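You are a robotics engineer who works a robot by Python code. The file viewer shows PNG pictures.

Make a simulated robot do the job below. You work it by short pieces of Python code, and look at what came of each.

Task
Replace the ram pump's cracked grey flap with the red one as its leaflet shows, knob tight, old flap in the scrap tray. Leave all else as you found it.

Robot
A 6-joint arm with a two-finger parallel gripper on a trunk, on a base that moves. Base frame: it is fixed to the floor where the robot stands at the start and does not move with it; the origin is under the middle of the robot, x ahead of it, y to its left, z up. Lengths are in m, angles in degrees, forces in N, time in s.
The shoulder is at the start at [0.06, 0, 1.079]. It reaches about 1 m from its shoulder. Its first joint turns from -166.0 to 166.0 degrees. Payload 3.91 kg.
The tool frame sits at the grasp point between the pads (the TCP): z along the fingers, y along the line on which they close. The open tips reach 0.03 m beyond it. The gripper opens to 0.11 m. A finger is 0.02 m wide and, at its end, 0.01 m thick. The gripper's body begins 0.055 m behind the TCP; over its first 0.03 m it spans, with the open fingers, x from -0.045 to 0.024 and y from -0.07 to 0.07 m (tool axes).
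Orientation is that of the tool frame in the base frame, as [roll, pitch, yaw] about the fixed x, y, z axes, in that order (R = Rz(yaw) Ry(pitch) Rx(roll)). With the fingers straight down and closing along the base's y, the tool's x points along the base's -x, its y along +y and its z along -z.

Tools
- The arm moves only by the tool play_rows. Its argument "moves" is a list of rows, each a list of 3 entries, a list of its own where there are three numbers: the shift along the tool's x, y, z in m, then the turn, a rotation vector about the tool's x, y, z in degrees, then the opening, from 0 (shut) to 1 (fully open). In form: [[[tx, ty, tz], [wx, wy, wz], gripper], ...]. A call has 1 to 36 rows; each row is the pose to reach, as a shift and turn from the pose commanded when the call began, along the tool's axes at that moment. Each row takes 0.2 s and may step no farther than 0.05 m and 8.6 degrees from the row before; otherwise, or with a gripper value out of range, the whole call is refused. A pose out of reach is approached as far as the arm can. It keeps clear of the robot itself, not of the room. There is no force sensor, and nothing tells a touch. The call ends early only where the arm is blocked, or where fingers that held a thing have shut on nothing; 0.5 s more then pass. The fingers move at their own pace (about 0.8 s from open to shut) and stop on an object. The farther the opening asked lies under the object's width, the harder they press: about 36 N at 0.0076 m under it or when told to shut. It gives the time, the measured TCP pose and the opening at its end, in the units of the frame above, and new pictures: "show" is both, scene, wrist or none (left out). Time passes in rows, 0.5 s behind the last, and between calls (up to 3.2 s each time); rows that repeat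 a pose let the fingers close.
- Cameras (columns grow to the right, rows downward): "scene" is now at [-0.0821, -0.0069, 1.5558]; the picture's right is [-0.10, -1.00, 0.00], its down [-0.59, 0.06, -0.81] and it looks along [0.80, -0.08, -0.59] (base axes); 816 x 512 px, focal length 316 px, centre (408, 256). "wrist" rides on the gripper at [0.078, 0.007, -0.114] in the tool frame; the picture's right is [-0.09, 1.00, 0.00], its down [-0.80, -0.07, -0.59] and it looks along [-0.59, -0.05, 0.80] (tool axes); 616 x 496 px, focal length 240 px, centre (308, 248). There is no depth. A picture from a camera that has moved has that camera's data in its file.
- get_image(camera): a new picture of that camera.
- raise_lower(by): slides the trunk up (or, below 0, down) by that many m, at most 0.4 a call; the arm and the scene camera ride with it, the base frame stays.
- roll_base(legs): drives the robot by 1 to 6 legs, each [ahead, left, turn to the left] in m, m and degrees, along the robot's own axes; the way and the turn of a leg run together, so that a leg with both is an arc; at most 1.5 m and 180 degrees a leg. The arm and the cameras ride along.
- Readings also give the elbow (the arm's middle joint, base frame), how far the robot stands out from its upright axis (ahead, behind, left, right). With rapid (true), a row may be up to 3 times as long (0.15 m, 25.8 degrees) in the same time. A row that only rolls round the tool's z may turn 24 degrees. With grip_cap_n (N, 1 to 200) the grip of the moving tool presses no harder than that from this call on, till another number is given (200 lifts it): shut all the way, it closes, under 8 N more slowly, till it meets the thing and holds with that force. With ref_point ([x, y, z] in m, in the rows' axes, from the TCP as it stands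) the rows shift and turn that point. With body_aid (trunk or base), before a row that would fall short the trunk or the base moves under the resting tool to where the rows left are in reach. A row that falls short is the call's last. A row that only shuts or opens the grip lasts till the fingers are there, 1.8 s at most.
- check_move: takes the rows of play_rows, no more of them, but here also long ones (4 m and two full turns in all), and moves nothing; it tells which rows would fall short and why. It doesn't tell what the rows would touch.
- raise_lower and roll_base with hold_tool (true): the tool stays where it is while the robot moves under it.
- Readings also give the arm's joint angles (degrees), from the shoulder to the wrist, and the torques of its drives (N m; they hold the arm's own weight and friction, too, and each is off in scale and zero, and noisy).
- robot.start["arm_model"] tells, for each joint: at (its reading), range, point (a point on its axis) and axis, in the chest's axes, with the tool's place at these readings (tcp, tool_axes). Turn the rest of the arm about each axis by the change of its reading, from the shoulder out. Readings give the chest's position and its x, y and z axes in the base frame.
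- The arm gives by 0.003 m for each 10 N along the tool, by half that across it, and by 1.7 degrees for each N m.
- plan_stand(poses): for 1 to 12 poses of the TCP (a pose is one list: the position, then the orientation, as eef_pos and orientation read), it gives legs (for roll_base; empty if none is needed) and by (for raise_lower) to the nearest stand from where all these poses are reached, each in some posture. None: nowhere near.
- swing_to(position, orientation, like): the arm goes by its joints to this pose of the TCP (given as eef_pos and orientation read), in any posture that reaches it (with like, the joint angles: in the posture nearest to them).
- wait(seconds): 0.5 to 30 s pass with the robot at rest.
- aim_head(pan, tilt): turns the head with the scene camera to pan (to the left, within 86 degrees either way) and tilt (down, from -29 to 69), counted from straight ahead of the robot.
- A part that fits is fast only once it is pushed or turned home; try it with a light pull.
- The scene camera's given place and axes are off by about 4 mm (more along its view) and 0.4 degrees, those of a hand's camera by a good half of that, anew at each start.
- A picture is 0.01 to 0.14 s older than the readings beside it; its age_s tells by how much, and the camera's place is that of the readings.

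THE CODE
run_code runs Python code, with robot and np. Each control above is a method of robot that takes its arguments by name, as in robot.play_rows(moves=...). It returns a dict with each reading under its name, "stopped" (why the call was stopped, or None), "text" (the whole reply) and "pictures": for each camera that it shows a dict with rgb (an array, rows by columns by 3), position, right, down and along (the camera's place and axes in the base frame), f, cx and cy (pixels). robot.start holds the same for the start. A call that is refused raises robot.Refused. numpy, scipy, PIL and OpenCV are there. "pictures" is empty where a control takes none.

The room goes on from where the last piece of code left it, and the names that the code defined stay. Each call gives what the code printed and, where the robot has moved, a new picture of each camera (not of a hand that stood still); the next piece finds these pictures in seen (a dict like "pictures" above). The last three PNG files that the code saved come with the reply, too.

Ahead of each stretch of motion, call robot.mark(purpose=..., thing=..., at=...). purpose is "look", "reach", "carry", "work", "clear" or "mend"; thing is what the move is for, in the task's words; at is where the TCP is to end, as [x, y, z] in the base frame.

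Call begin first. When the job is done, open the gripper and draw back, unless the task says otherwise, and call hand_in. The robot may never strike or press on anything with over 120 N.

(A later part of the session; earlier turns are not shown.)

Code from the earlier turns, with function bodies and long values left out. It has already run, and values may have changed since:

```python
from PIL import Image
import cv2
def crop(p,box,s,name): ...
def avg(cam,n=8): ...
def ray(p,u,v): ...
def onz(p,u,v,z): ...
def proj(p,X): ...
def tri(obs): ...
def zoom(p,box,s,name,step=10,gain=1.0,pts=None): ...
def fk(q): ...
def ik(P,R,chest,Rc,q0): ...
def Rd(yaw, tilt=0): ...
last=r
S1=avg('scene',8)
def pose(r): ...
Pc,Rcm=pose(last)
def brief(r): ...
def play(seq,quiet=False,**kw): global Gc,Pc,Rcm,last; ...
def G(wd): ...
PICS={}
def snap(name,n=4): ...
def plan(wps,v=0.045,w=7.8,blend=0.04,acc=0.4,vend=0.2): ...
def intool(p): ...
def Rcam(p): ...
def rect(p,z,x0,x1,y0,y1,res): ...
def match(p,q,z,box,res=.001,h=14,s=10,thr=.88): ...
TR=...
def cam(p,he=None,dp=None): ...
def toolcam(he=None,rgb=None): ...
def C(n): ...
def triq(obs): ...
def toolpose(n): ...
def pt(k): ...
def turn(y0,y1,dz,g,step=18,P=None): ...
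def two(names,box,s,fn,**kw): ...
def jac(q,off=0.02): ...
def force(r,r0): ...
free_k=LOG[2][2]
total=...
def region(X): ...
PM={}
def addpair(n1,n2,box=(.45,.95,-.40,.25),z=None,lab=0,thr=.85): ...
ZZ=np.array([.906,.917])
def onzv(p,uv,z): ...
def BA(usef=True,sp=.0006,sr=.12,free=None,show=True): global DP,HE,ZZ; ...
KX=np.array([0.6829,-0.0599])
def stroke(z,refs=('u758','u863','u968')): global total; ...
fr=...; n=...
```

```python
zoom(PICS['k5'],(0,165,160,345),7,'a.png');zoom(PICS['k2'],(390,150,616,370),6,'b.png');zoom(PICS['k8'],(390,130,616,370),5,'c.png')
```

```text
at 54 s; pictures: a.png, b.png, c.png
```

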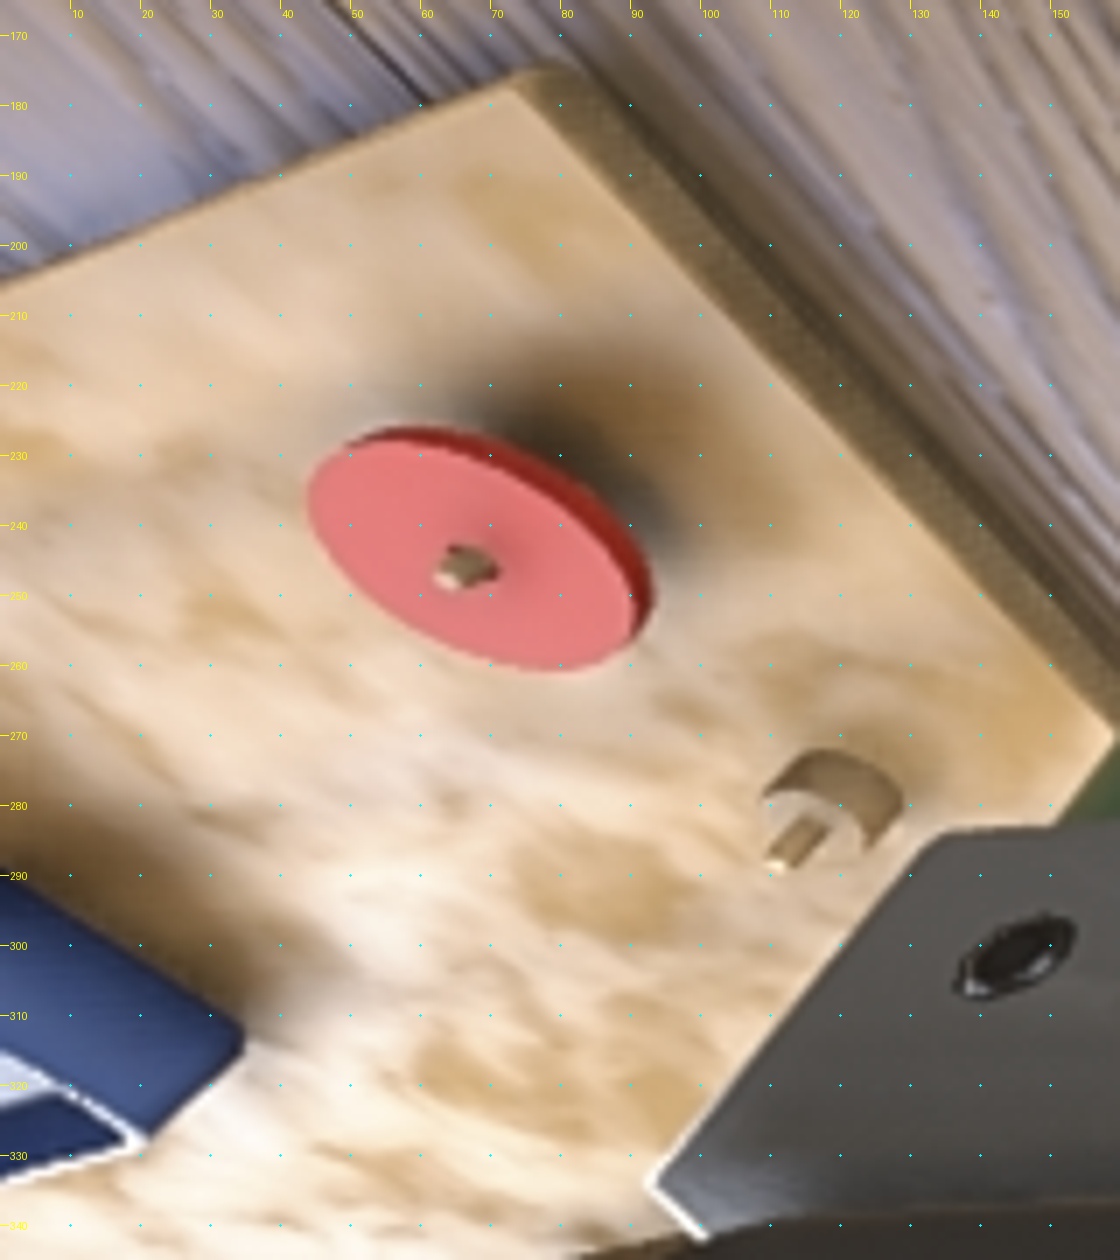

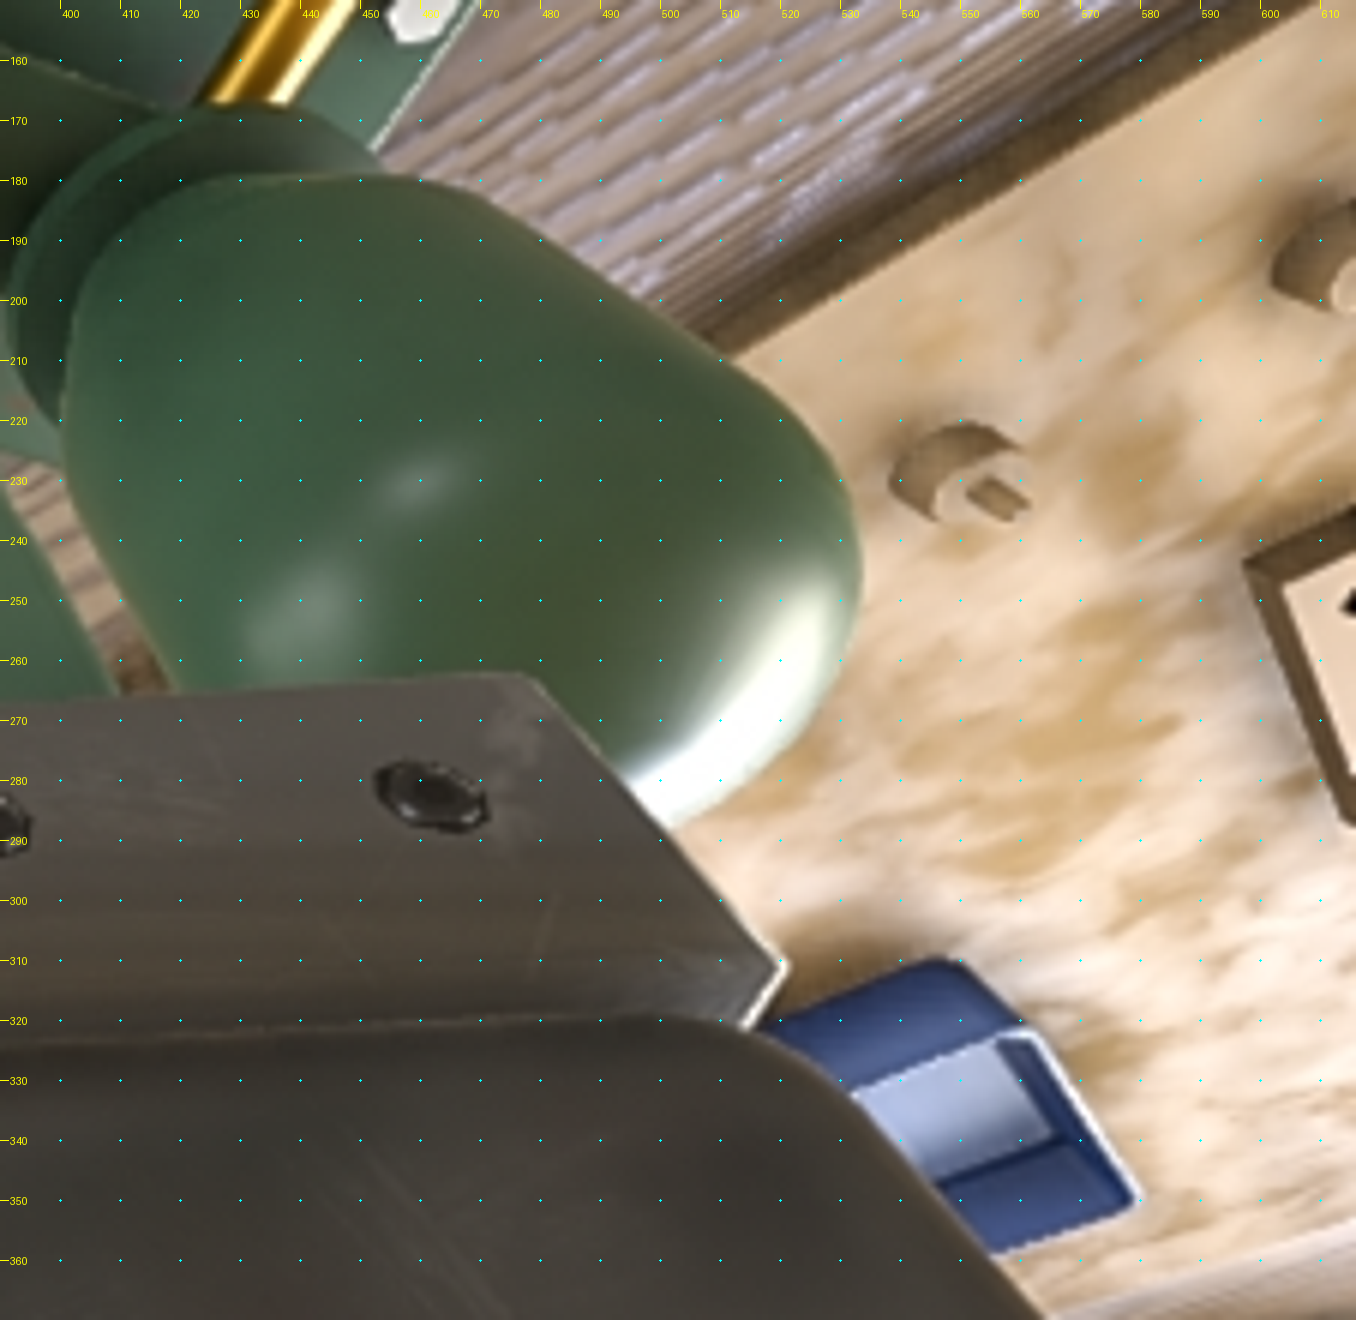

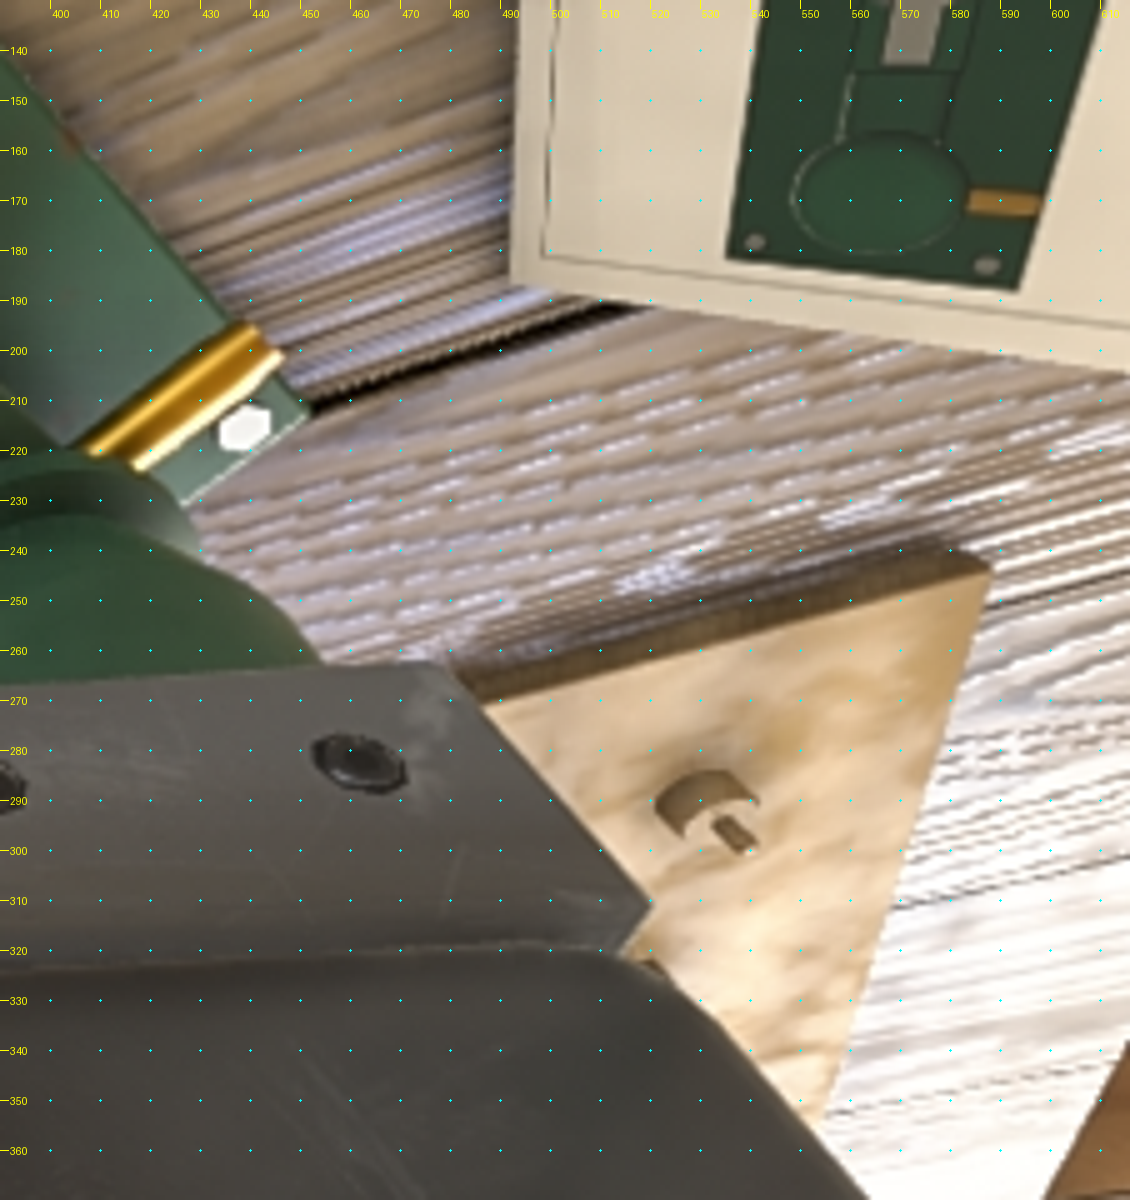

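```python
for n,uv,s in [('k5',(63.8,248),(459.8,313.8)),('k5',(110.5,289),(463.5,293.5)),('k2',(560.8,235.8),(466.5,276.3)),('k8',(540,300.2),(469,261.3))]:
    print(onz(C(n),*uv,.933),tri([(C(n),*uv),(S1,*s)]))
robot.mark(purpose='carry',thing='knob',at=[0.885,-0.42,0.96])
seq=plan([([*KX,1.15],None,0.,.02),([0.76,-0.24,1.165],Rd(55),0.),([0.835,-0.385,1.10],Rd(20),0.)],blend=.035)
play(seq);a=snap('c1');Image.fromarray(a['rgb']).crop((0,0,616,300)).resize((1540,750),Image.BICUBIC).save('a.png')
```

```text
[ 0.6524 -0.395   0.933 ] (array([ 0.6512, -0.3955,  0.9307]), [array([ 0.3, -1.6]), array([ 0.4, -0.7])])
[ 0.7313 -0.4052  0.933 ] (array([ 0.7301, -0.4036,  0.9328]), [array([ 0.1, -0.9]), array([ 0.2, -0.4])])
[ 0.8086 -0.4114  0.933 ] (array([ 0.8084, -0.4113,  0.9326]), [array([-0.4, -0.1]), array([ 0.1, -0.1])])
[ 0.8859 -0.4199  0.933 ] (array([ 0.8853, -0.4186,  0.9336]), [array([-0.1, -0.1]), array([ 0., -0.])])
t 58.3 P [ 0.8348 -0.3837  1.0975] rpy [ 0.3  0.1 20. ] meas-cmd mm [-0.2  1.3 -2.5] w 0.0339 stop None
   q [15.7, 51.3, 0.0, 43.9, 0.3, 84.8, -21.2] tau [-0.77, -25.87, -0.37, -9.21, -0.75, 0.37, 0.29]
at 58 s; pictures: scene, wrist, a.png
```

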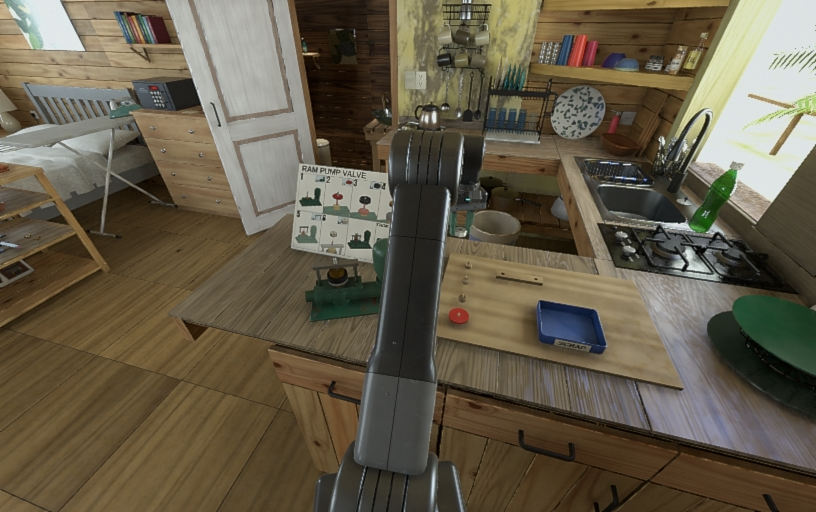

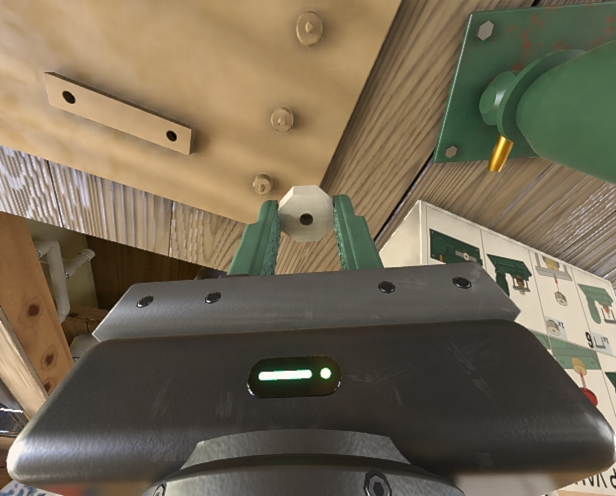

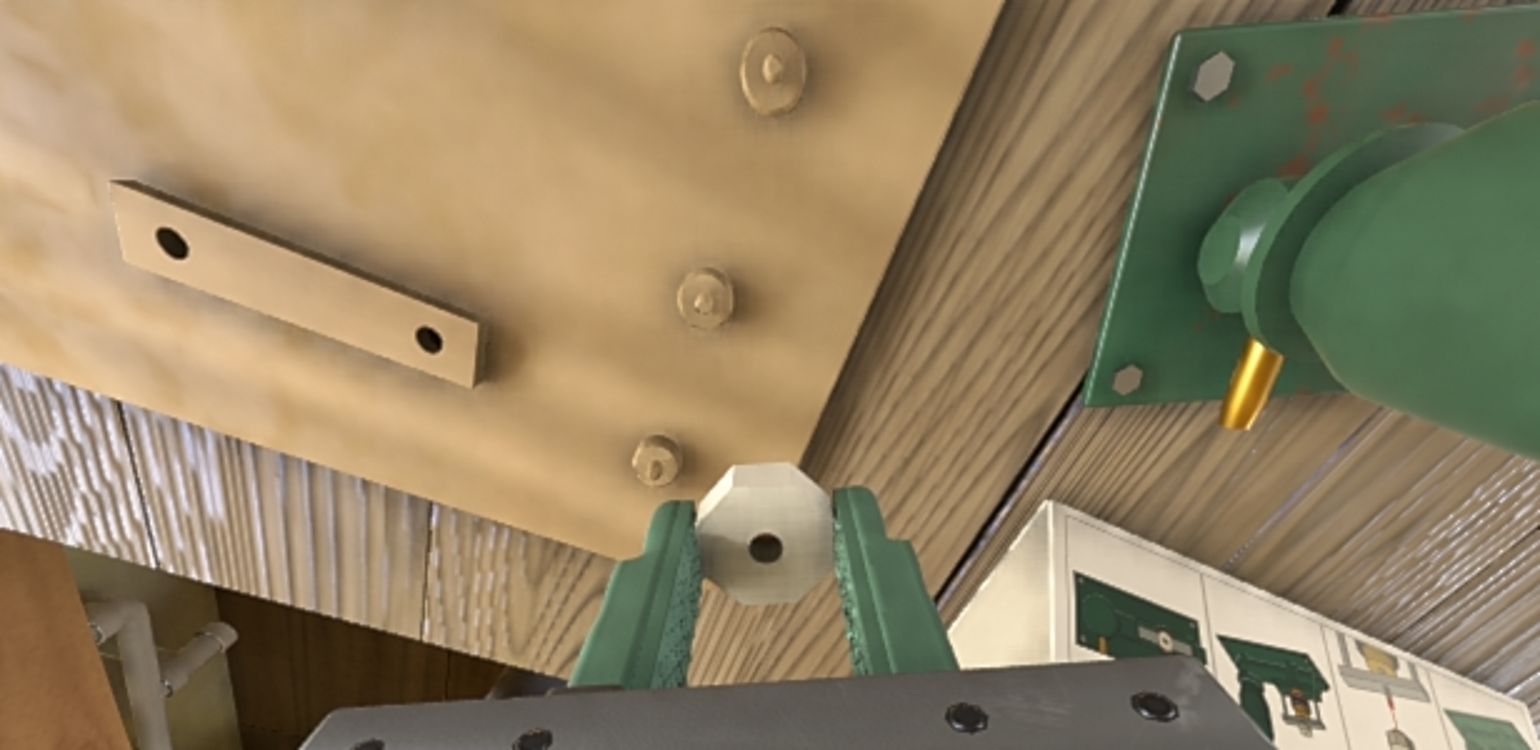

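```python
play(plan([([0.886,-0.419,1.018],Rd(0),0.)]));b=snap('c2')
def tiles(items,fn,h=16,s=14,gain=1.0,cols=3):
    ims=[]
    for n,X,*pts in items:
        uv=proj(C(n),X) if len(X)==3 else X;u,v=np.round(uv).astype(int)
        zoom(PICS[n],(u-h,v-h,u+h,v+h),s,'/tmp/t.bmp',step=5,gain=gain,pts=proj(C(n),pts[0]) if pts else None);ims.append(np.array(Image.open('/tmp/t.bmp')))
    while len(ims)%cols: ims.append(ims[0]*0)
    Image.fromarray(np.vstack([np.hstack(ims[i:i+cols]) for i in range(0,len(ims),cols)])).save(fn)
p2,p3,p4=[.7305,-.404,.923],[.8085,-.4113,.923],[.8856,-.419,.923]
tiles([('c1',p2),('c1',p3),('c1',p4),('c2',p3),('c2',p4),('k8',p4)],'a.png',h=20,s=12)
```

```text
t 59.7 P [ 0.8861 -0.4188  1.0154] rpy [0.3 0.3 0.1] meas-cmd mm [ 0.1  0.2 -2.6] w 0.0339 stop None
   q [18.4, 63.7, 0.0, 33.0, 0.2, 83.5, -4.0] tau [-0.98, -28.98, -0.28, -8.47, -0.79, 0.17, 0.19]
at 60 s; pictures: scene, wrist, a.png
```

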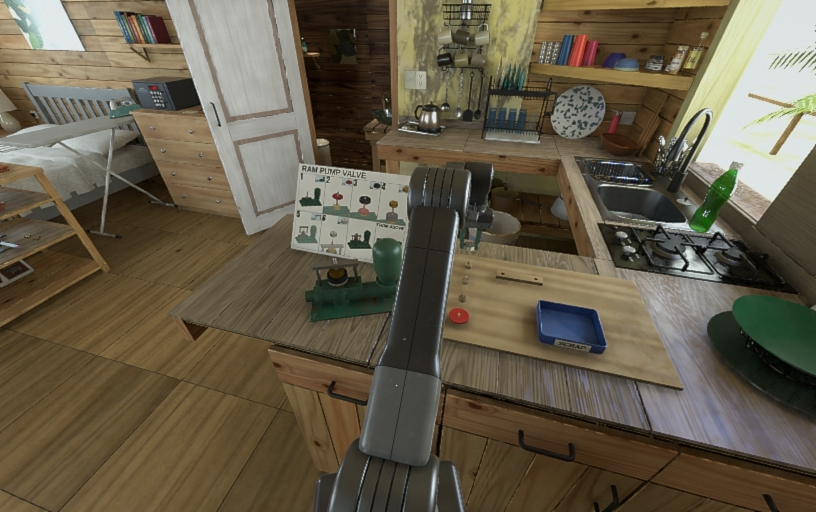

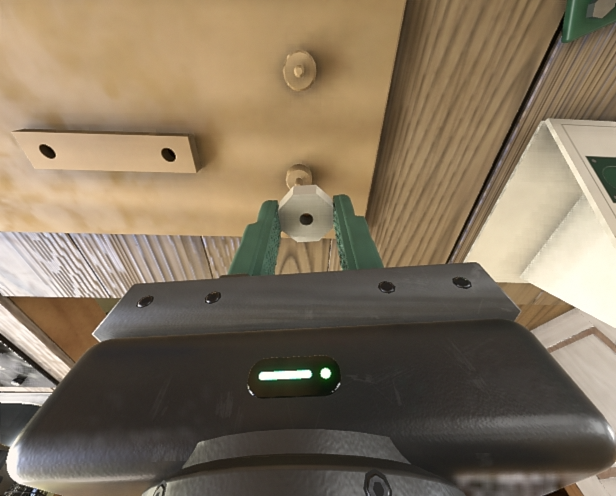

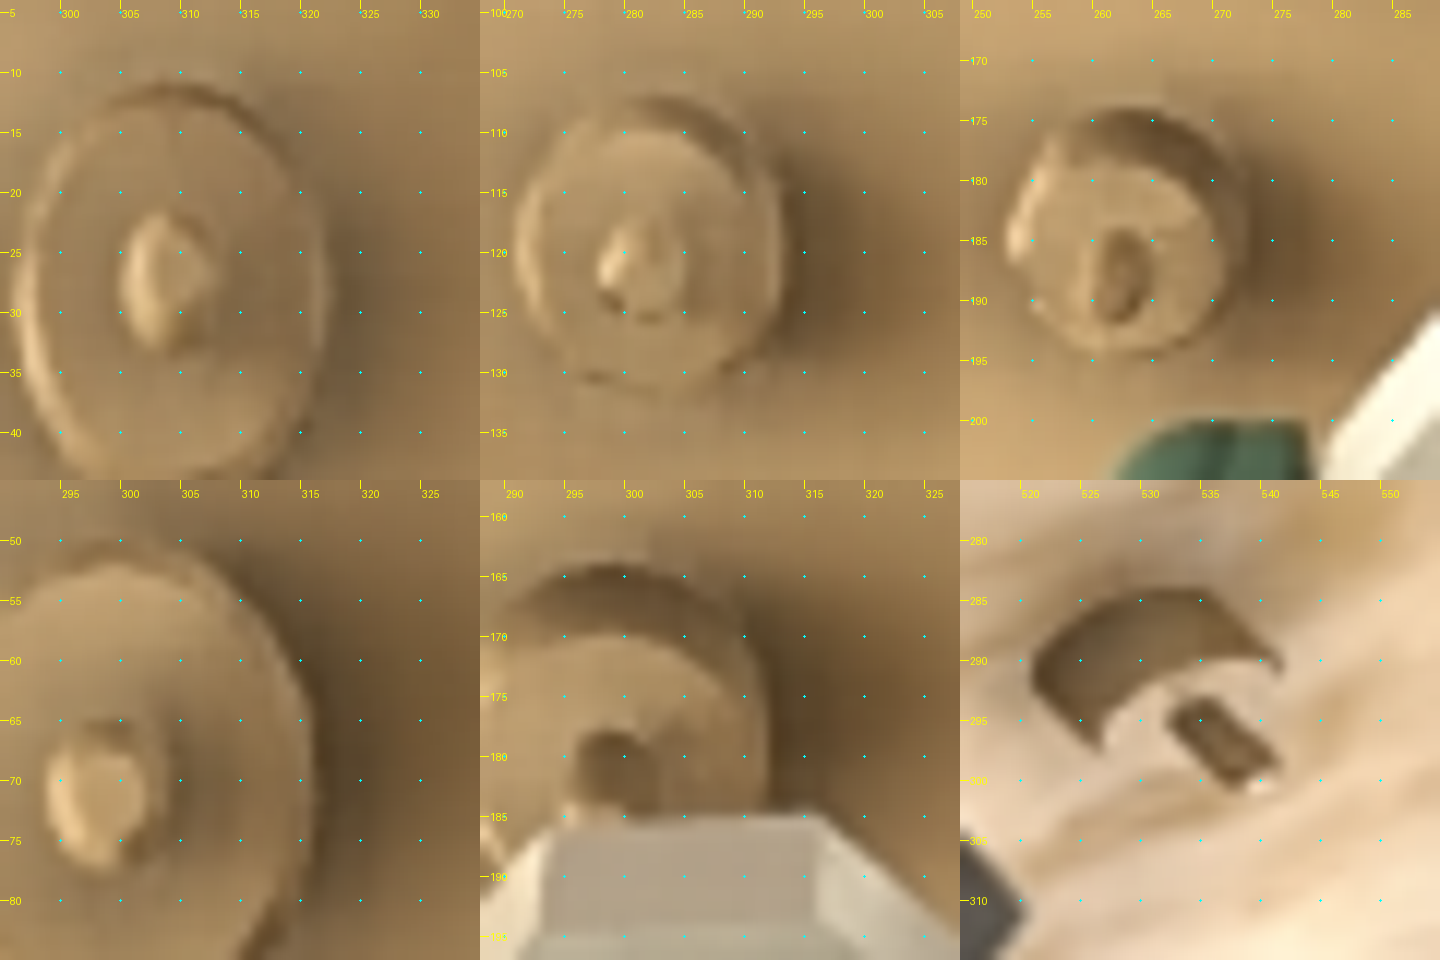

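```python
def blob(n,uv,h=14):
    I=PICS[n]['rgb'].astype(np.float32);u,v=np.round(uv).astype(int);s=6
    u0,v0=max(u-h,0),max(v-h,0);Z=cv2.resize(I[v0:v+h,u0:u+h],None,fx=s,fy=s,interpolation=cv2.INTER_CUBIC)
    cy,cx=int((uv[1]-v0)*s),int((uv[0]-u0)*s);ci=np.median(Z[cy-9:cy+9,cx-9:cx+9].reshape(-1,3),0)
    co=np.median(np.vstack([Z[0],Z[-1],Z[:,0],Z[:,-1]]),0)
    for it in range(2):
        t=((Z-co)@(ci-co))/((ci-co)@(ci-co));_,lab=cv2.connectedComponents((t>.5).astype(np.uint8));M=(lab==lab[cy,cx]).astype(np.uint8)
        ring=cv2.dilate(M,np.ones((25,25),np.uint8))-cv2.dilate(M,np.ones((13,13),np.uint8));co=np.median(Z[ring>0],0)
    ys,xs=np.nonzero(M);return (u0+(xs.mean()+.5)/s,v0+(ys.mean()+.5)/s),M.sum()/s/s
def addblob(k,n,uv,h=14):
    c,A=blob(n,uv,h);print(k,n,np.round(c,2),np.round(np.array(c)-uv,1),round(A));TR.setdefault(k,{})[n]=c
for k,n,uv in [('hL','c1',(171.5,136)),('hR','c1',(69,97.5)),('hL','c2',(168.5,155)),('hR','c2',(47.5,151)),('boltFR','c1',(450.8,152)),('boltNR','c1',(485.3,30.5)),('boltFR','k8',(438.8,215.5)),('boltFR','k2',(459.5,152.5)),('boltFR','k3',(475,158.5)),('boltFR','k6',(492,82)),('boltNR','k5',(180,218)),('bolt','k6',(233.5,99)),('bolt','k3',(254,70)),('boltNL','k5',(322,52)),('boltNL','k1',(279.5,93))]: addblob(k,n,uv,12)
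TR['boltNR']['k1']=(300.3,249.3);TR['boltFR']['k1']=(358.5,245.3)
TR['p3t']={'c1':(281.3,122.3),'c2':(298,72.3),'k2':(560.8,235.8)};TR['p2t']={'c1':(308.5,27),'k5':(110.5,289)}
TR['p4t']={'c1':(261.7,191.5),'k8':(540,300.2)};TR['p4b']={'c1':(262.6,186.4),'c2':(299.2,181.3),'k8':(534.8,295)}
TR['p3b']={'c1':(282,120.3),'c2':(299.5,70.3),'k2':(553.7,231.8)}
ZZ[1]=.911
for n1,n2 in [('c1','c2'),('c1','k8'),('c1','k2')]: print(addpair(n1,n2,box=(.6,1.0,-.45,-.1)))
print(addpair('c1','c2',box=(.65,1.,-.75,-.3),lab=1))
BA()
```

```text
hL c1 [171.69 135.97] [ 0.2 -0. ] 83
hR c1 [68.97 97.36] [-0.  -0.1] 110
hL c2 [168.5  154.85] [-0.  -0.2] 146
hR c2 [ 47.43 151.45] [-0.1  0.5] 152
boltFR c1 [450.98 152.16] [0.2 0.2] 96
boltNR c1 [485.69  30.52] [0.4 0. ] 201
boltFR k8 [439.07 215.88] [0.3 0.4] 72
boltFR k2 [460.58 151.7 ] [ 1.1 -0.8] 94
boltFR k3 [474.23 158.39] [-0.8 -0.1] 114
boltFR k6 [492.13  83.07] [0.1 1.1] 183
boltNR k5 [178.9  219.36] [-1.1  1.4] 82
bolt k6 [233.58  99.37] [0.1 0.4] 164
bolt k3 [253.94  69.82] [-0.1 -0.2] 197
boltNL k5 [321.93  51.81] [-0.1 -0.2] 220
boltNL k1 [279.57  93.28] [0.1 0.3] 99
14
0
0
6
HE mm [0.7423 2.0611 3.6444] [ 0.0617  0.087  -0.0923] sd [0.2201 0.6201 0.9277] z [0.8959 0.9182 0.0096 0.0301] 0.0011850307013292142 cam in tool [ 0.0741  0.0074 -0.1118]
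cost 660.2 2522
   c1 [-0.4 -0.2 -0.5] [-0.03  0.12  0.03] tool [ 0.8351 -0.3847  1.0969] -cmd [ 0.1  0.3 -3.1] [0.33 0.24 0.07]
   c2 [0.1 0.5 0.2] [ 0.11 -0.01  0.13] tool [ 0.8857 -0.4196  1.016 ] -cmd [-0.3 -0.6 -2. ] [0.31 0.25 0.13]
   k1 [-0.1  0.7 -0.1] [ 0.   -0.05  0.03] tool [ 0.656  -0.0543  1.1595] -cmd [ 1.   0.7 -0.5] [0.23 0.13 0.4 ]
   k2 [-0.1 -0.7  0.4] [0.06 0.04 0.06] tool [ 0.6808 -0.0588  1.1068] -cmd [ 0.3 -0.3 -0.2] [ 0.22  0.02 -0.01]
   k3 [ 0.3  0.2 -0.5] [-0.07  0.03  0.01] tool [ 0.6835 -0.0603  1.0722] -cmd [ 1.  -0.2 -0.5] [-0.04  0.28  0.25]
   k4 [-0.5  0.3 -0.1] [-0.07 -0.01  0.09] tool [ 0.6833 -0.0601  1.0727] -cmd [ 0.8 -0.   0. ] [-0.02  0.38 -0.1 ]
   k5 [ 0.7 -0.3  0.7] [-0.04 -0.07 -0.07] tool [ 0.6844 -0.06    1.0731] -cmd [ 1.9  0.1 -0.3] [-0.16  0.09  0.2 ]
   k6 [ 0.1  0.9 -0.1] [ 0.06 -0.01 -0.05] tool [ 0.6829 -0.0599  1.0738] -cmd [ 0.4  0.2 -1.1] [0.11 0.18 0.33]
   k7 [ 0.   0.8 -0.1] [ 0.07 -0.03 -0.05] tool [ 0.6828 -0.0599  1.0738] -cmd [ 0.3  0.2 -4.1] [0.1  0.18 0.29]
   k8 [0.2 0.2 0.3] [0.05 0.04 0.11] tool [ 0.6834 -0.0608  1.0736] -cmd [ 0.6 -0.7 -0.4] [ 0.23  0.43 -0.12]
   u1073 [ 0.1  0.3 -0.4] [0.11 0.09 0.02] tool [ 0.6851 -0.06    1.0765] -cmd [ 2.2 -0.1 -3.7] [ 0.08 -0.02  0.18]
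   u1178 [-0.4 -0.6  0.2] [-0.03 -0.02 -0.02] tool [ 0.6833 -0.0582  1.077 ] -cmd [ 0.4  1.7 -3.6] [0.07 0.04 0.28]
   u1283 [ 0.2  0.  -0.4] [ 0.07  0.05 -0.09] tool [ 0.6827 -0.0598  1.0774] -cmd [-0.2  0.1 -3.7] [-0.12  0.25 -0.1 ]
   u1388 [ 0.6  0.4 -0.8] [-0.   -0.11 -0.1 ] tool [ 0.6848 -0.0599  1.0774] -cmd [ 1.9  0.  -3.8] [-0.29 -0.    0.14]
   u1493 [-0.2 -0.5  0.8] [-0.06  0.05 -0.13] tool [ 0.6829 -0.059   1.0821] -cmd [-0.   0.9  0.4] [ 0.54 -0.14  0.22]
   u443 [-0.1 -0.  -0.4] [0.02 0.02 0.07] tool [ 0.6849 -0.0599  1.074 ] -cmd [ 2.1  0.2 -2.8] [-0.31  0.09  0.24]
   u548 [-0.5 -1.1 -0.7] [ 0.02 -0.01  0.07] tool [ 0.6836 -0.0582  1.0744] -cmd [ 0.8  1.9 -2.8] [ 0.15 -0.14  0.41]
   u653 [ 0.6 -0.9 -0.1] [-0.04 -0.02  0.08] tool [ 0.6827 -0.06    1.0747] -cmd [-0.1  0.1 -2.9] [0.15 0.3  0.21]
   u758 [-0.5 -0.3  0.9] [-0.03 -0.01 -0.12] tool [ 0.6846 -0.0598  1.0757] -cmd [ 1.7  0.1 -2.2] [-0.11 -0.    0.2 ]
   u863 [ 0.4  0.5 -0.1] [-0.15 -0.03  0.  ] tool [ 0.6829 -0.0581  1.0764] -cmd [ 0.   1.8 -1.9] [-0.06 -0.25  0.12]
   u968 [-0.6 -0.1  0.7] [-0.06  0.   -0.04] tool [ 0.6829 -0.0598  1.0765] -cmd [-0.   0.1 -2.2] [0.08 0.16 0.04]
knob [ 0.6835 -0.06    1.0545] 0.1
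b1 [ 0.6542 -0.0066  1.0365] 0.1
b2 [0.6748 0.0003 1.0355] 0.0
b3 [ 0.7128 -0.1133  1.036 ] 0.3
bolt [0.7136 0.0241 0.9064] 0.2
hL [ 0.8577 -0.5335  0.9181] 0.0
hR [ 0.8464 -0.6319  0.9186] 0.0
boltFR [ 0.7927 -0.2136  0.9066] 0.3
boltNR [ 0.6885 -0.2483  0.9072] 0.5
boltNL [ 0.6095 -0.0109  0.9082] 0.0
p3t [ 0.811  -0.418   0.9297] 0.5
p2t [ 0.7325 -0.4095  0.9308] 0.0
p4t [ 0.8905 -0.4258  0.9307] 0.6
p4b [ 0.8897 -0.4263  0.9193] 0.3
p3b [ 0.8103 -0.4176  0.9186] 0.5
at 60 s; pictures: none, as the robot has not moved
```

```python
PM.pop(('c1','c2',1),None);ZZ[1]=.908
def aim(n,X,pt_tool):
    P,R=toolpose(n);return PICS[n]['Pc']+np.array(X)-(P+R@np.array(pt_tool))
hk,_=blob('c2',(306.2,219.3),10);kt=onz(toolcam(),*hk,.0182);print(hk,kt)
P4=np.array([.8899,-.4262,.9188])
T=aim('c2',P4,[kt[0],kt[1],.0365]);print(T)
r0=last
play(plan([(T+[0,0,.03],None,0.),(T+[0,0,.0],None,0.,.008)],v=.02,blend=.008));snap('c3');print(force(last,r0))
for k in ['hL','hR']:
    uv=proj(C('c3'),pt(k))
    if uv[0]>12: addblob(k,'c3',uv,18)
addpair('c2','c3',box=(.6,1.0,-.45,-.1));BA(free=['c3'])
two(['c2','c3'],(245,140,365,265),6,'a.png')
```

```text
(np.float64(306.31172977817613), np.float64(219.28764284113825)) [0.0008 0.0002 0.0182]
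[ 0.8911 -0.4259  0.9573]
t 61.5 P [ 0.8922 -0.4252  0.9544] rpy [0.2 0.3 0.1] meas-cmd mm [ 1.1  0.7 -2.9] w 0.0339 stop None
   q [18.9, 67.8, 0.0, 34.5, 0.1, 77.8, -4.5] tau [-1.21, -30.28, -0.46, -8.03, -0.43, 0.42, 0.22]
(array([ 1.3, -1.5, -1.1]), np.float64(0.03))
hL c3 [130.2  172.59] [-0.2  2.1] 263
cost 4.6 24
   c3 [-0.9  0.1 -0.4] [0.04 0.1  0.07] tool [ 0.8907 -0.4261  0.955 ] -cmd [-0.4 -0.2 -2.3] [0.13 0.36 0.17]
hL [ 0.8576 -0.5333  0.9185] 0.1
at 62 s; pictures: scene, wrist, a.png
```

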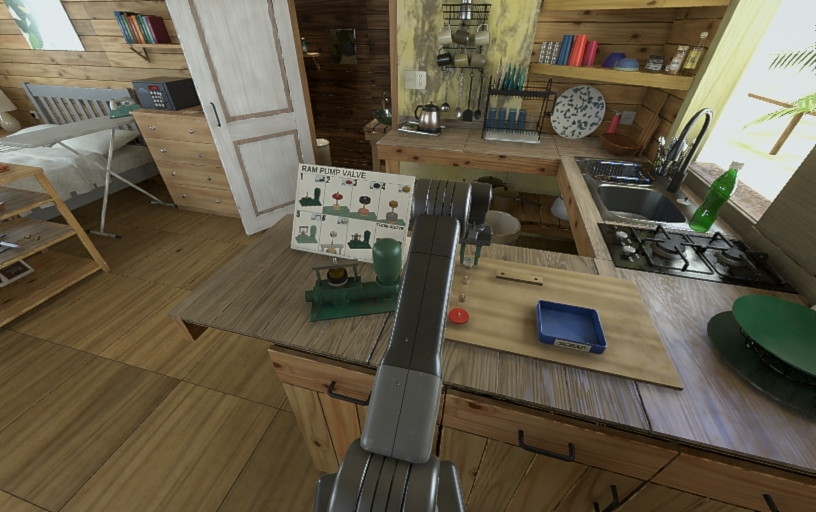

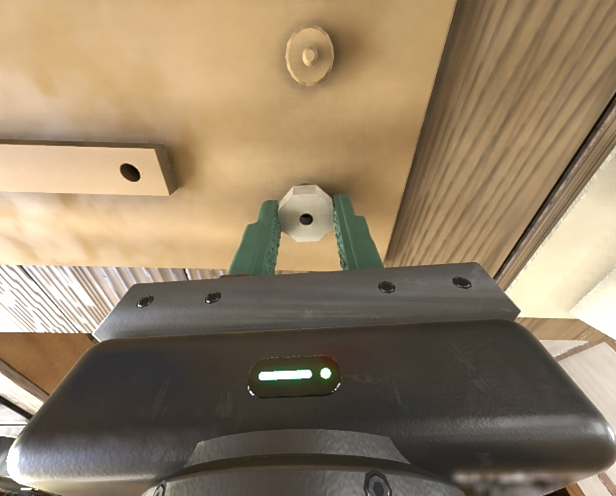

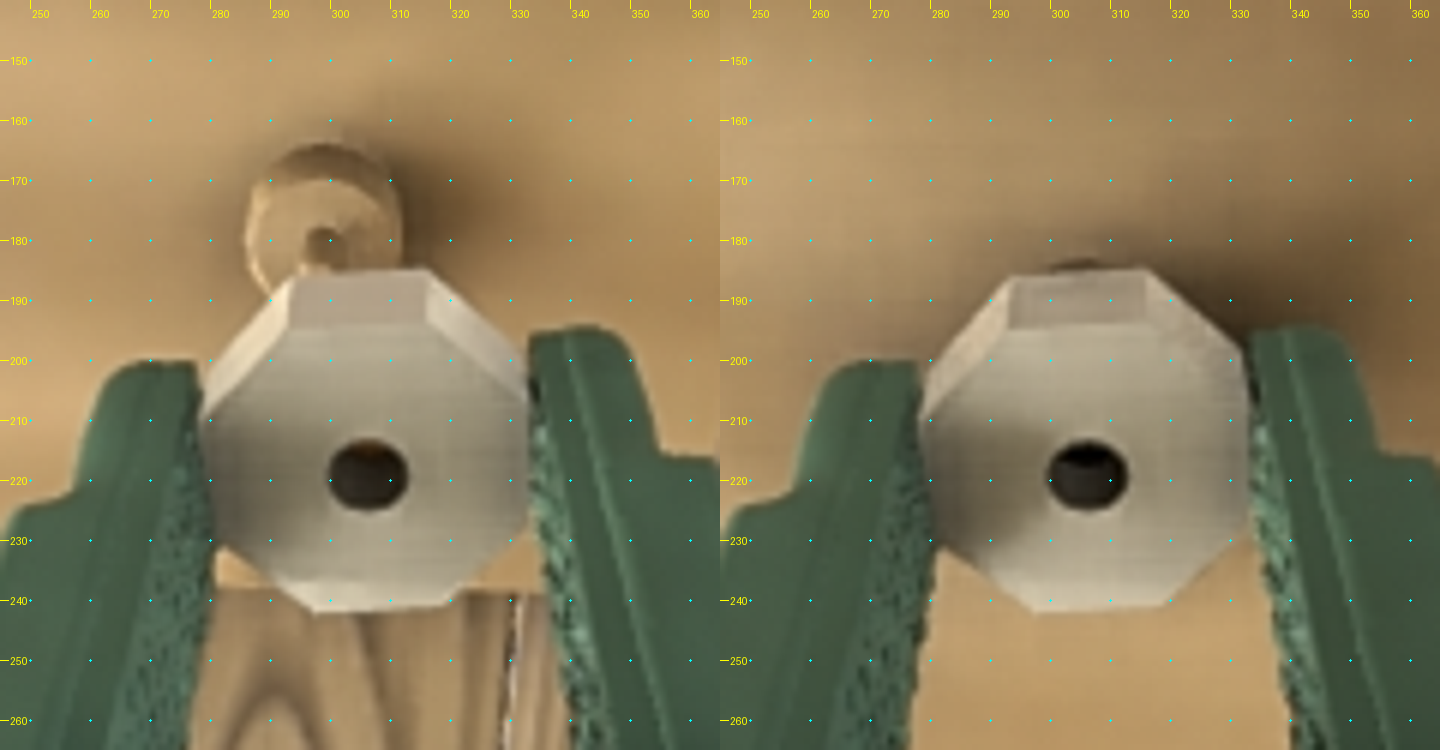

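```python
r0=last
play([(Pc-[0,0,.0015],Rcm.copy(),0.),(Pc-[0,0,.003],Rcm.copy(),0.)]);snap('c4');print(force(last,r0))
addblob('hL','c4',proj(C('c4'),pt('hL')),18);print(addpair('c3','c4',box=(.6,1.0,-.45,-.1)));BA(free=['c4'])
two(['c3','c4'],(245,140,365,265),6,'a.png')
S2=avg('scene',4);zoom(S2,(300,235,420,325),10,'b.png',gain=1.4)
```

```text
t 62.0 P [ 0.8923 -0.4252  0.9543] rpy [0.2 0.3 0.1] meas-cmd mm [1.2 0.7 0. ] w 0.0339 stop None
   q [18.9, 67.9, 0.0, 34.4, 0.2, 77.9, -4.5] tau [-1.51, -27.95, -0.63, -7.55, -0.41, 0.22, 0.24]
(array([-1. ,  0.5,  2.9]), np.float64(0.02))
hL c4 [129.94 172.56] [-0.   1.9] 262
8
cost 2.8 30
   c4 [-0.9  0.2 -0.3] [0.02 0.1  0.05] tool [ 0.8908 -0.426   0.955 ] -cmd [-0.3 -0.1  0.7] [0.14 0.4  0.15]
hL [ 0.8576 -0.5332  0.9186] 0.1
at 62 s; pictures: scene, wrist, a.png, b.png
```

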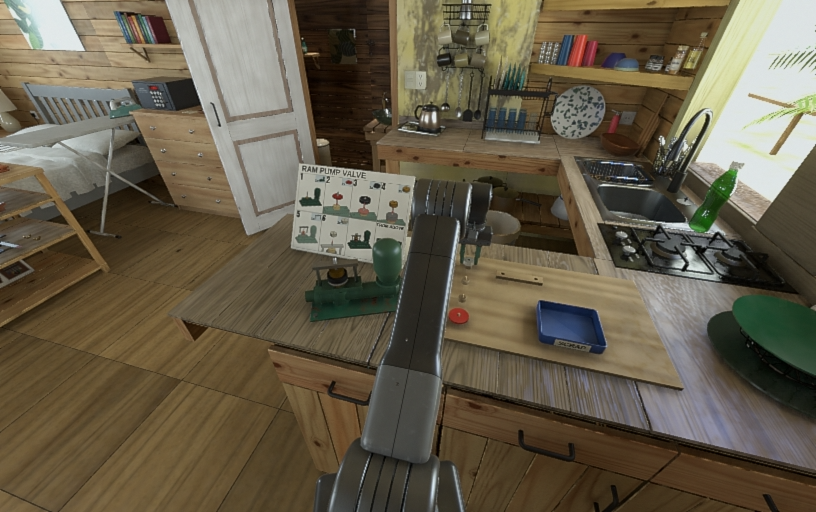

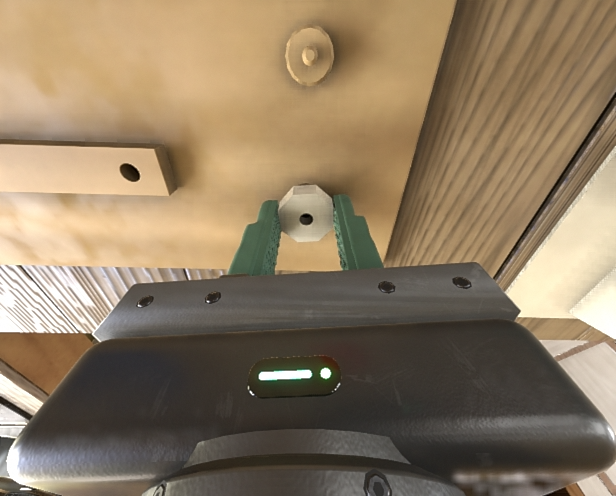

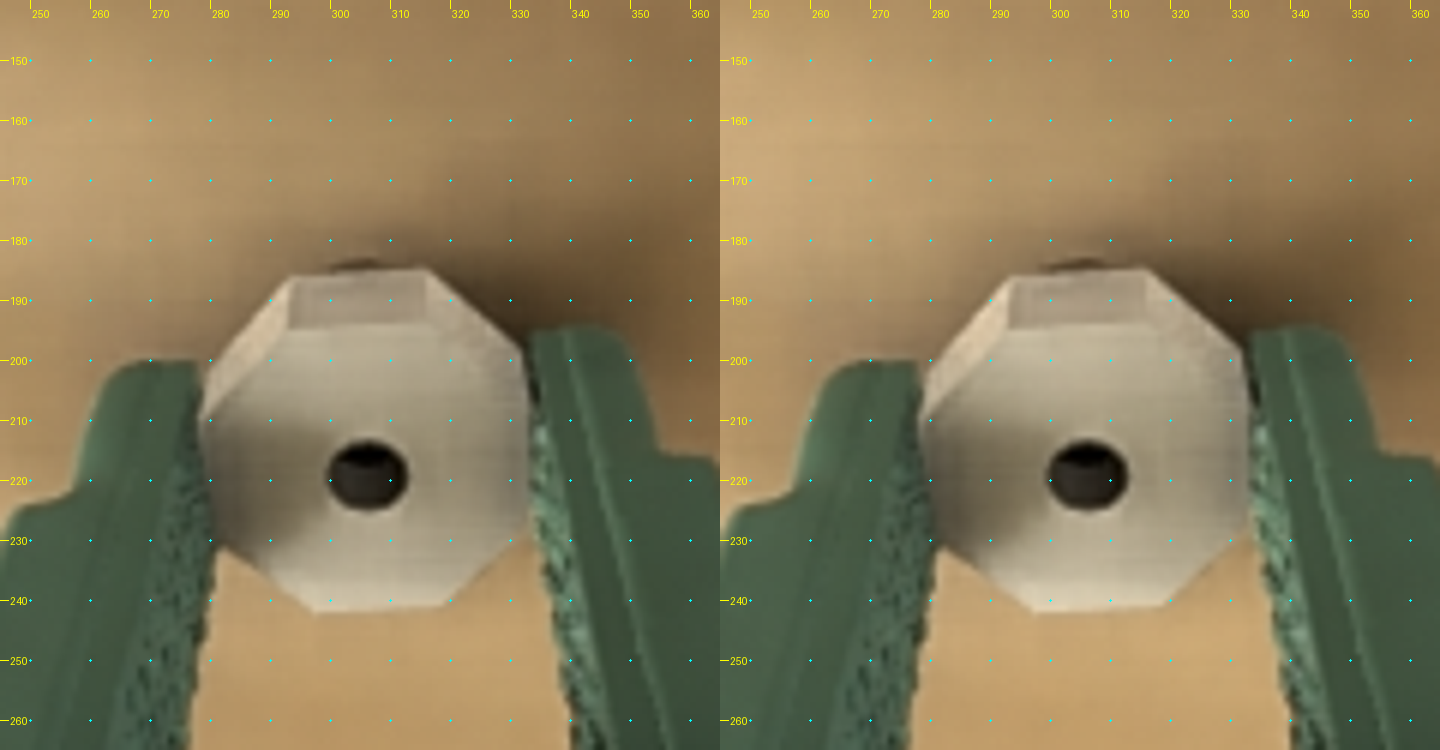

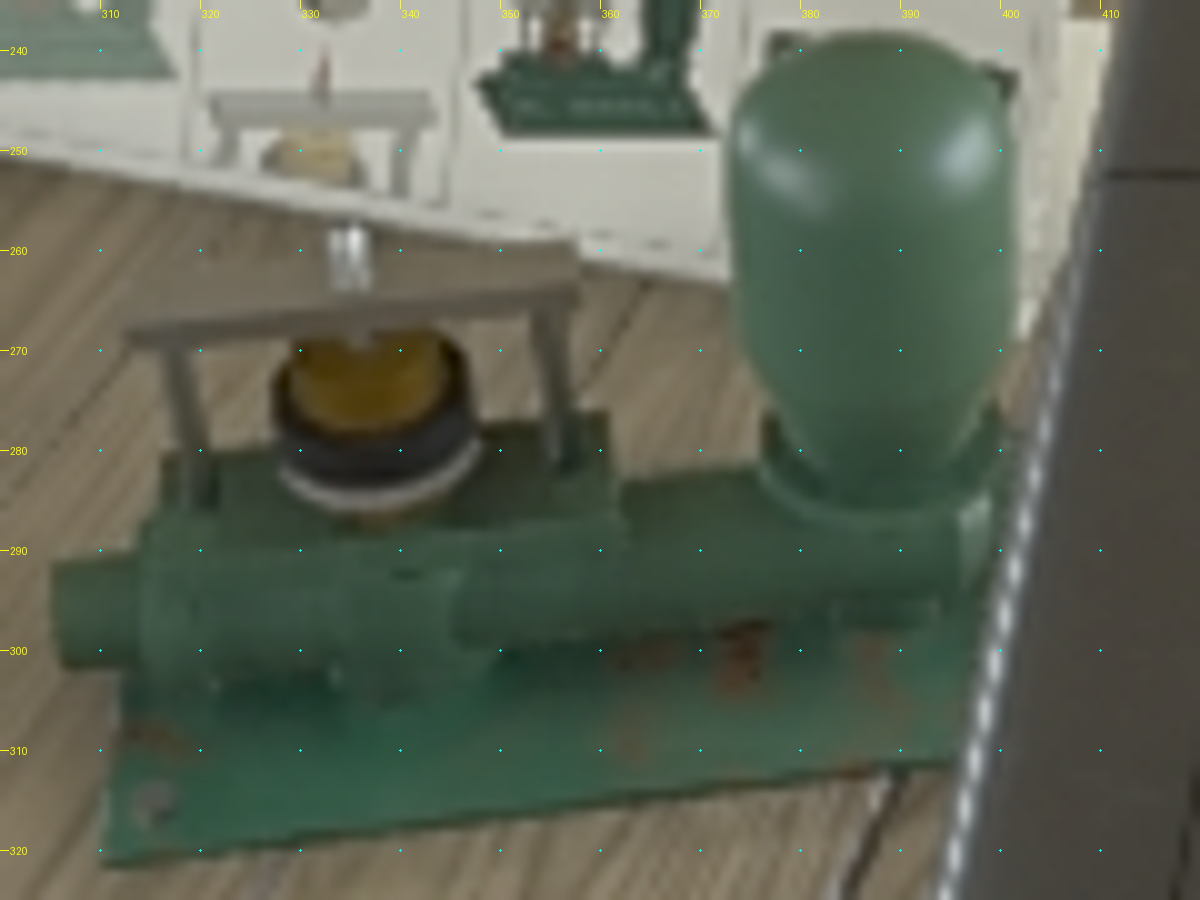

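```python
KNOB_CMD=PICS['c3']['Pc'].copy()
ST=np.array([.6835,-.060])
def circ(c,r,z,n=48):
    t=np.linspace(0,2*np.pi,n,endpoint=False);return np.stack([c[0]+r*np.cos(t),c[1]+r*np.sin(t),np.full(n,z)],1)
# scene camera, refitted on known points
kn=[(pt('b1'),(312.3,267.8)),(pt('b3'),(357.5,259)),(pt('boltNL'),(315.5,315))]
off=np.mean([np.array(uv)-proj(S2,X) for X,uv in kn],0);print([np.array(uv)-proj(S2,X) for X,uv in kn])
S2c=dict(S2);S2c['cx']+=off[0];S2c['cy']+=off[1]
for r,vs in [(.020,[275,278.3]),(.026,[280,284,286]),(.016,[288.3])]:
    zs=np.arange(.95,1.04,.0005);vv=[proj(S2c,circ(ST,r,z))[:,1].max() for z in zs]
    print('scene',r,[round(np.interp(-v,-np.array(vv),zs),4) for v in vs],np.ptp(proj(S2c,circ(ST,r,1.0))[:,0]))
for r,vs in [(.020,[166.5,159.7]),(.026,[149,143.7,142.7])]:
    vv=[proj(C('k5'),circ(ST,r,z,200))[:,1].min() for z in zs];zz=[round(np.interp(v,vv,zs),4) for v in vs]
    print('wrist',r,zz,np.ptp(proj(C('k5'),circ(ST,r,zz[0]))[:,0]))
print(tri([(C('k1'),346.5,95.8),(C('k2'),253.5,112)]),tri([(C('k2'),375.3,157.5),(C('k3'),380.5,169.5),(S2c,361,276)]))
zoom(PICS['k5'],(235,70,405,240),7,'a.png',gain=1.6)
```

```text
[array([-2.5052, -0.0608]), array([-2.5467,  0.3926]), array([-2.5896,  0.7234])]
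scene 0.02 [np.float64(1.0126), np.float64(1.001)] 14.672987192807511
scene 0.026 [np.float64(1.0001), np.float64(0.9858), np.float64(0.9785)] 19.08182555341
scene 0.016 [np.float64(0.9611)] 11.735555066608242
wrist 0.02 [np.float64(1.0157), np.float64(0.9996)] 53.40392981262579
wrist 0.026 [np.float64(0.9928), np.float64(0.9761), np.float64(0.9727)] 63.01837260898816
(array([0.6853, 0.008 , 0.9628]), [array([-0.1,  0.2]), array([-0.1, -0.2])]) (array([ 0.7259, -0.1131,  0.9642]), [array([0.2, 0.6]), array([ 0.2, -0.6]), array([-0.1,  0. ])])
at 62 s; pictures: a.png
```

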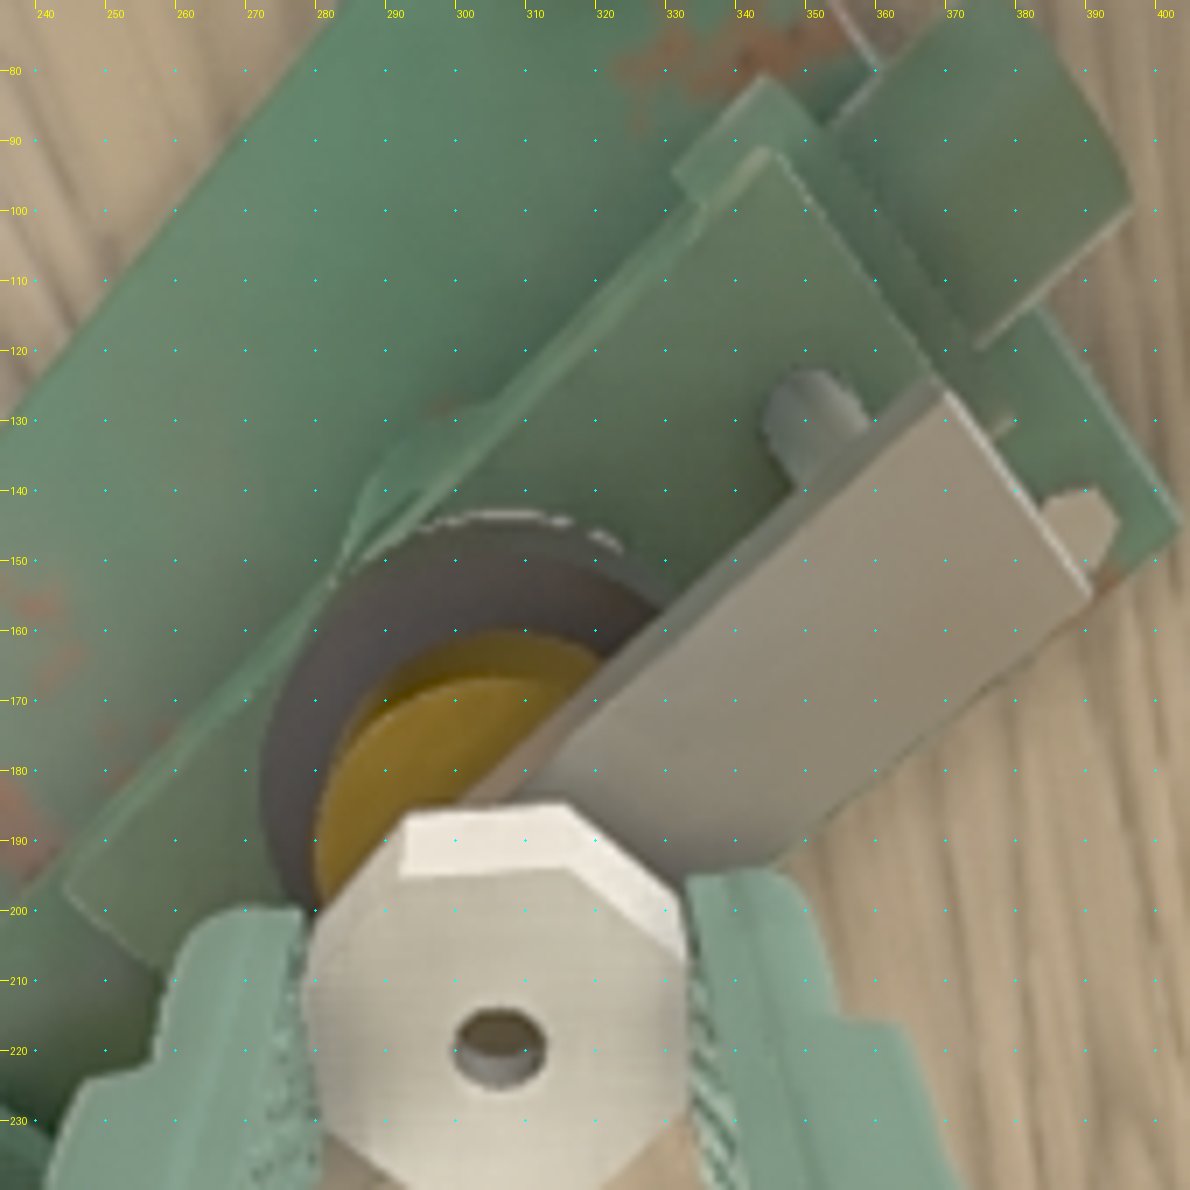

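```python
robot.mark(purpose='clear',thing='knob',at=(KNOB_CMD+[0,0,.05]).tolist())
play([(Pc.copy(),Rcm.copy(),G(.048))],quiet=True);snap('c5')
robot.mark(purpose='reach',thing='bridge',at=[.683,-.060,1.052])
play(plan([(KNOB_CMD+[0,0,.06],None,None,.03),([.79,-.28,1.165],Rd(-35),None),([.685,-.075,1.165],Rd(-71.8),G(.042)),([.6828,-.0602,1.105],None,None,.03)],blend=.04));a=snap('b1')
zoom(a,(230,70,390,270),6.5,'a.png');two(['c4','c5'],(245,140,365,265),5,'b.png')
```

```text
t 67.3 P [ 0.6831 -0.0614  1.1042] rpy [ -0.2   0.  -71.6] meas-cmd mm [ 0.3 -1.2 -0.8] w 0.0418 stop None
   q [-17.9, 37.8, 0.0, 66.9, 0.0, 75.5, 104.0] tau [-0.39, -21.01, -0.37, -8.26, -0.69, 0.25, 0.24]
at 67 s; pictures: scene, wrist, a.png, b.png
```

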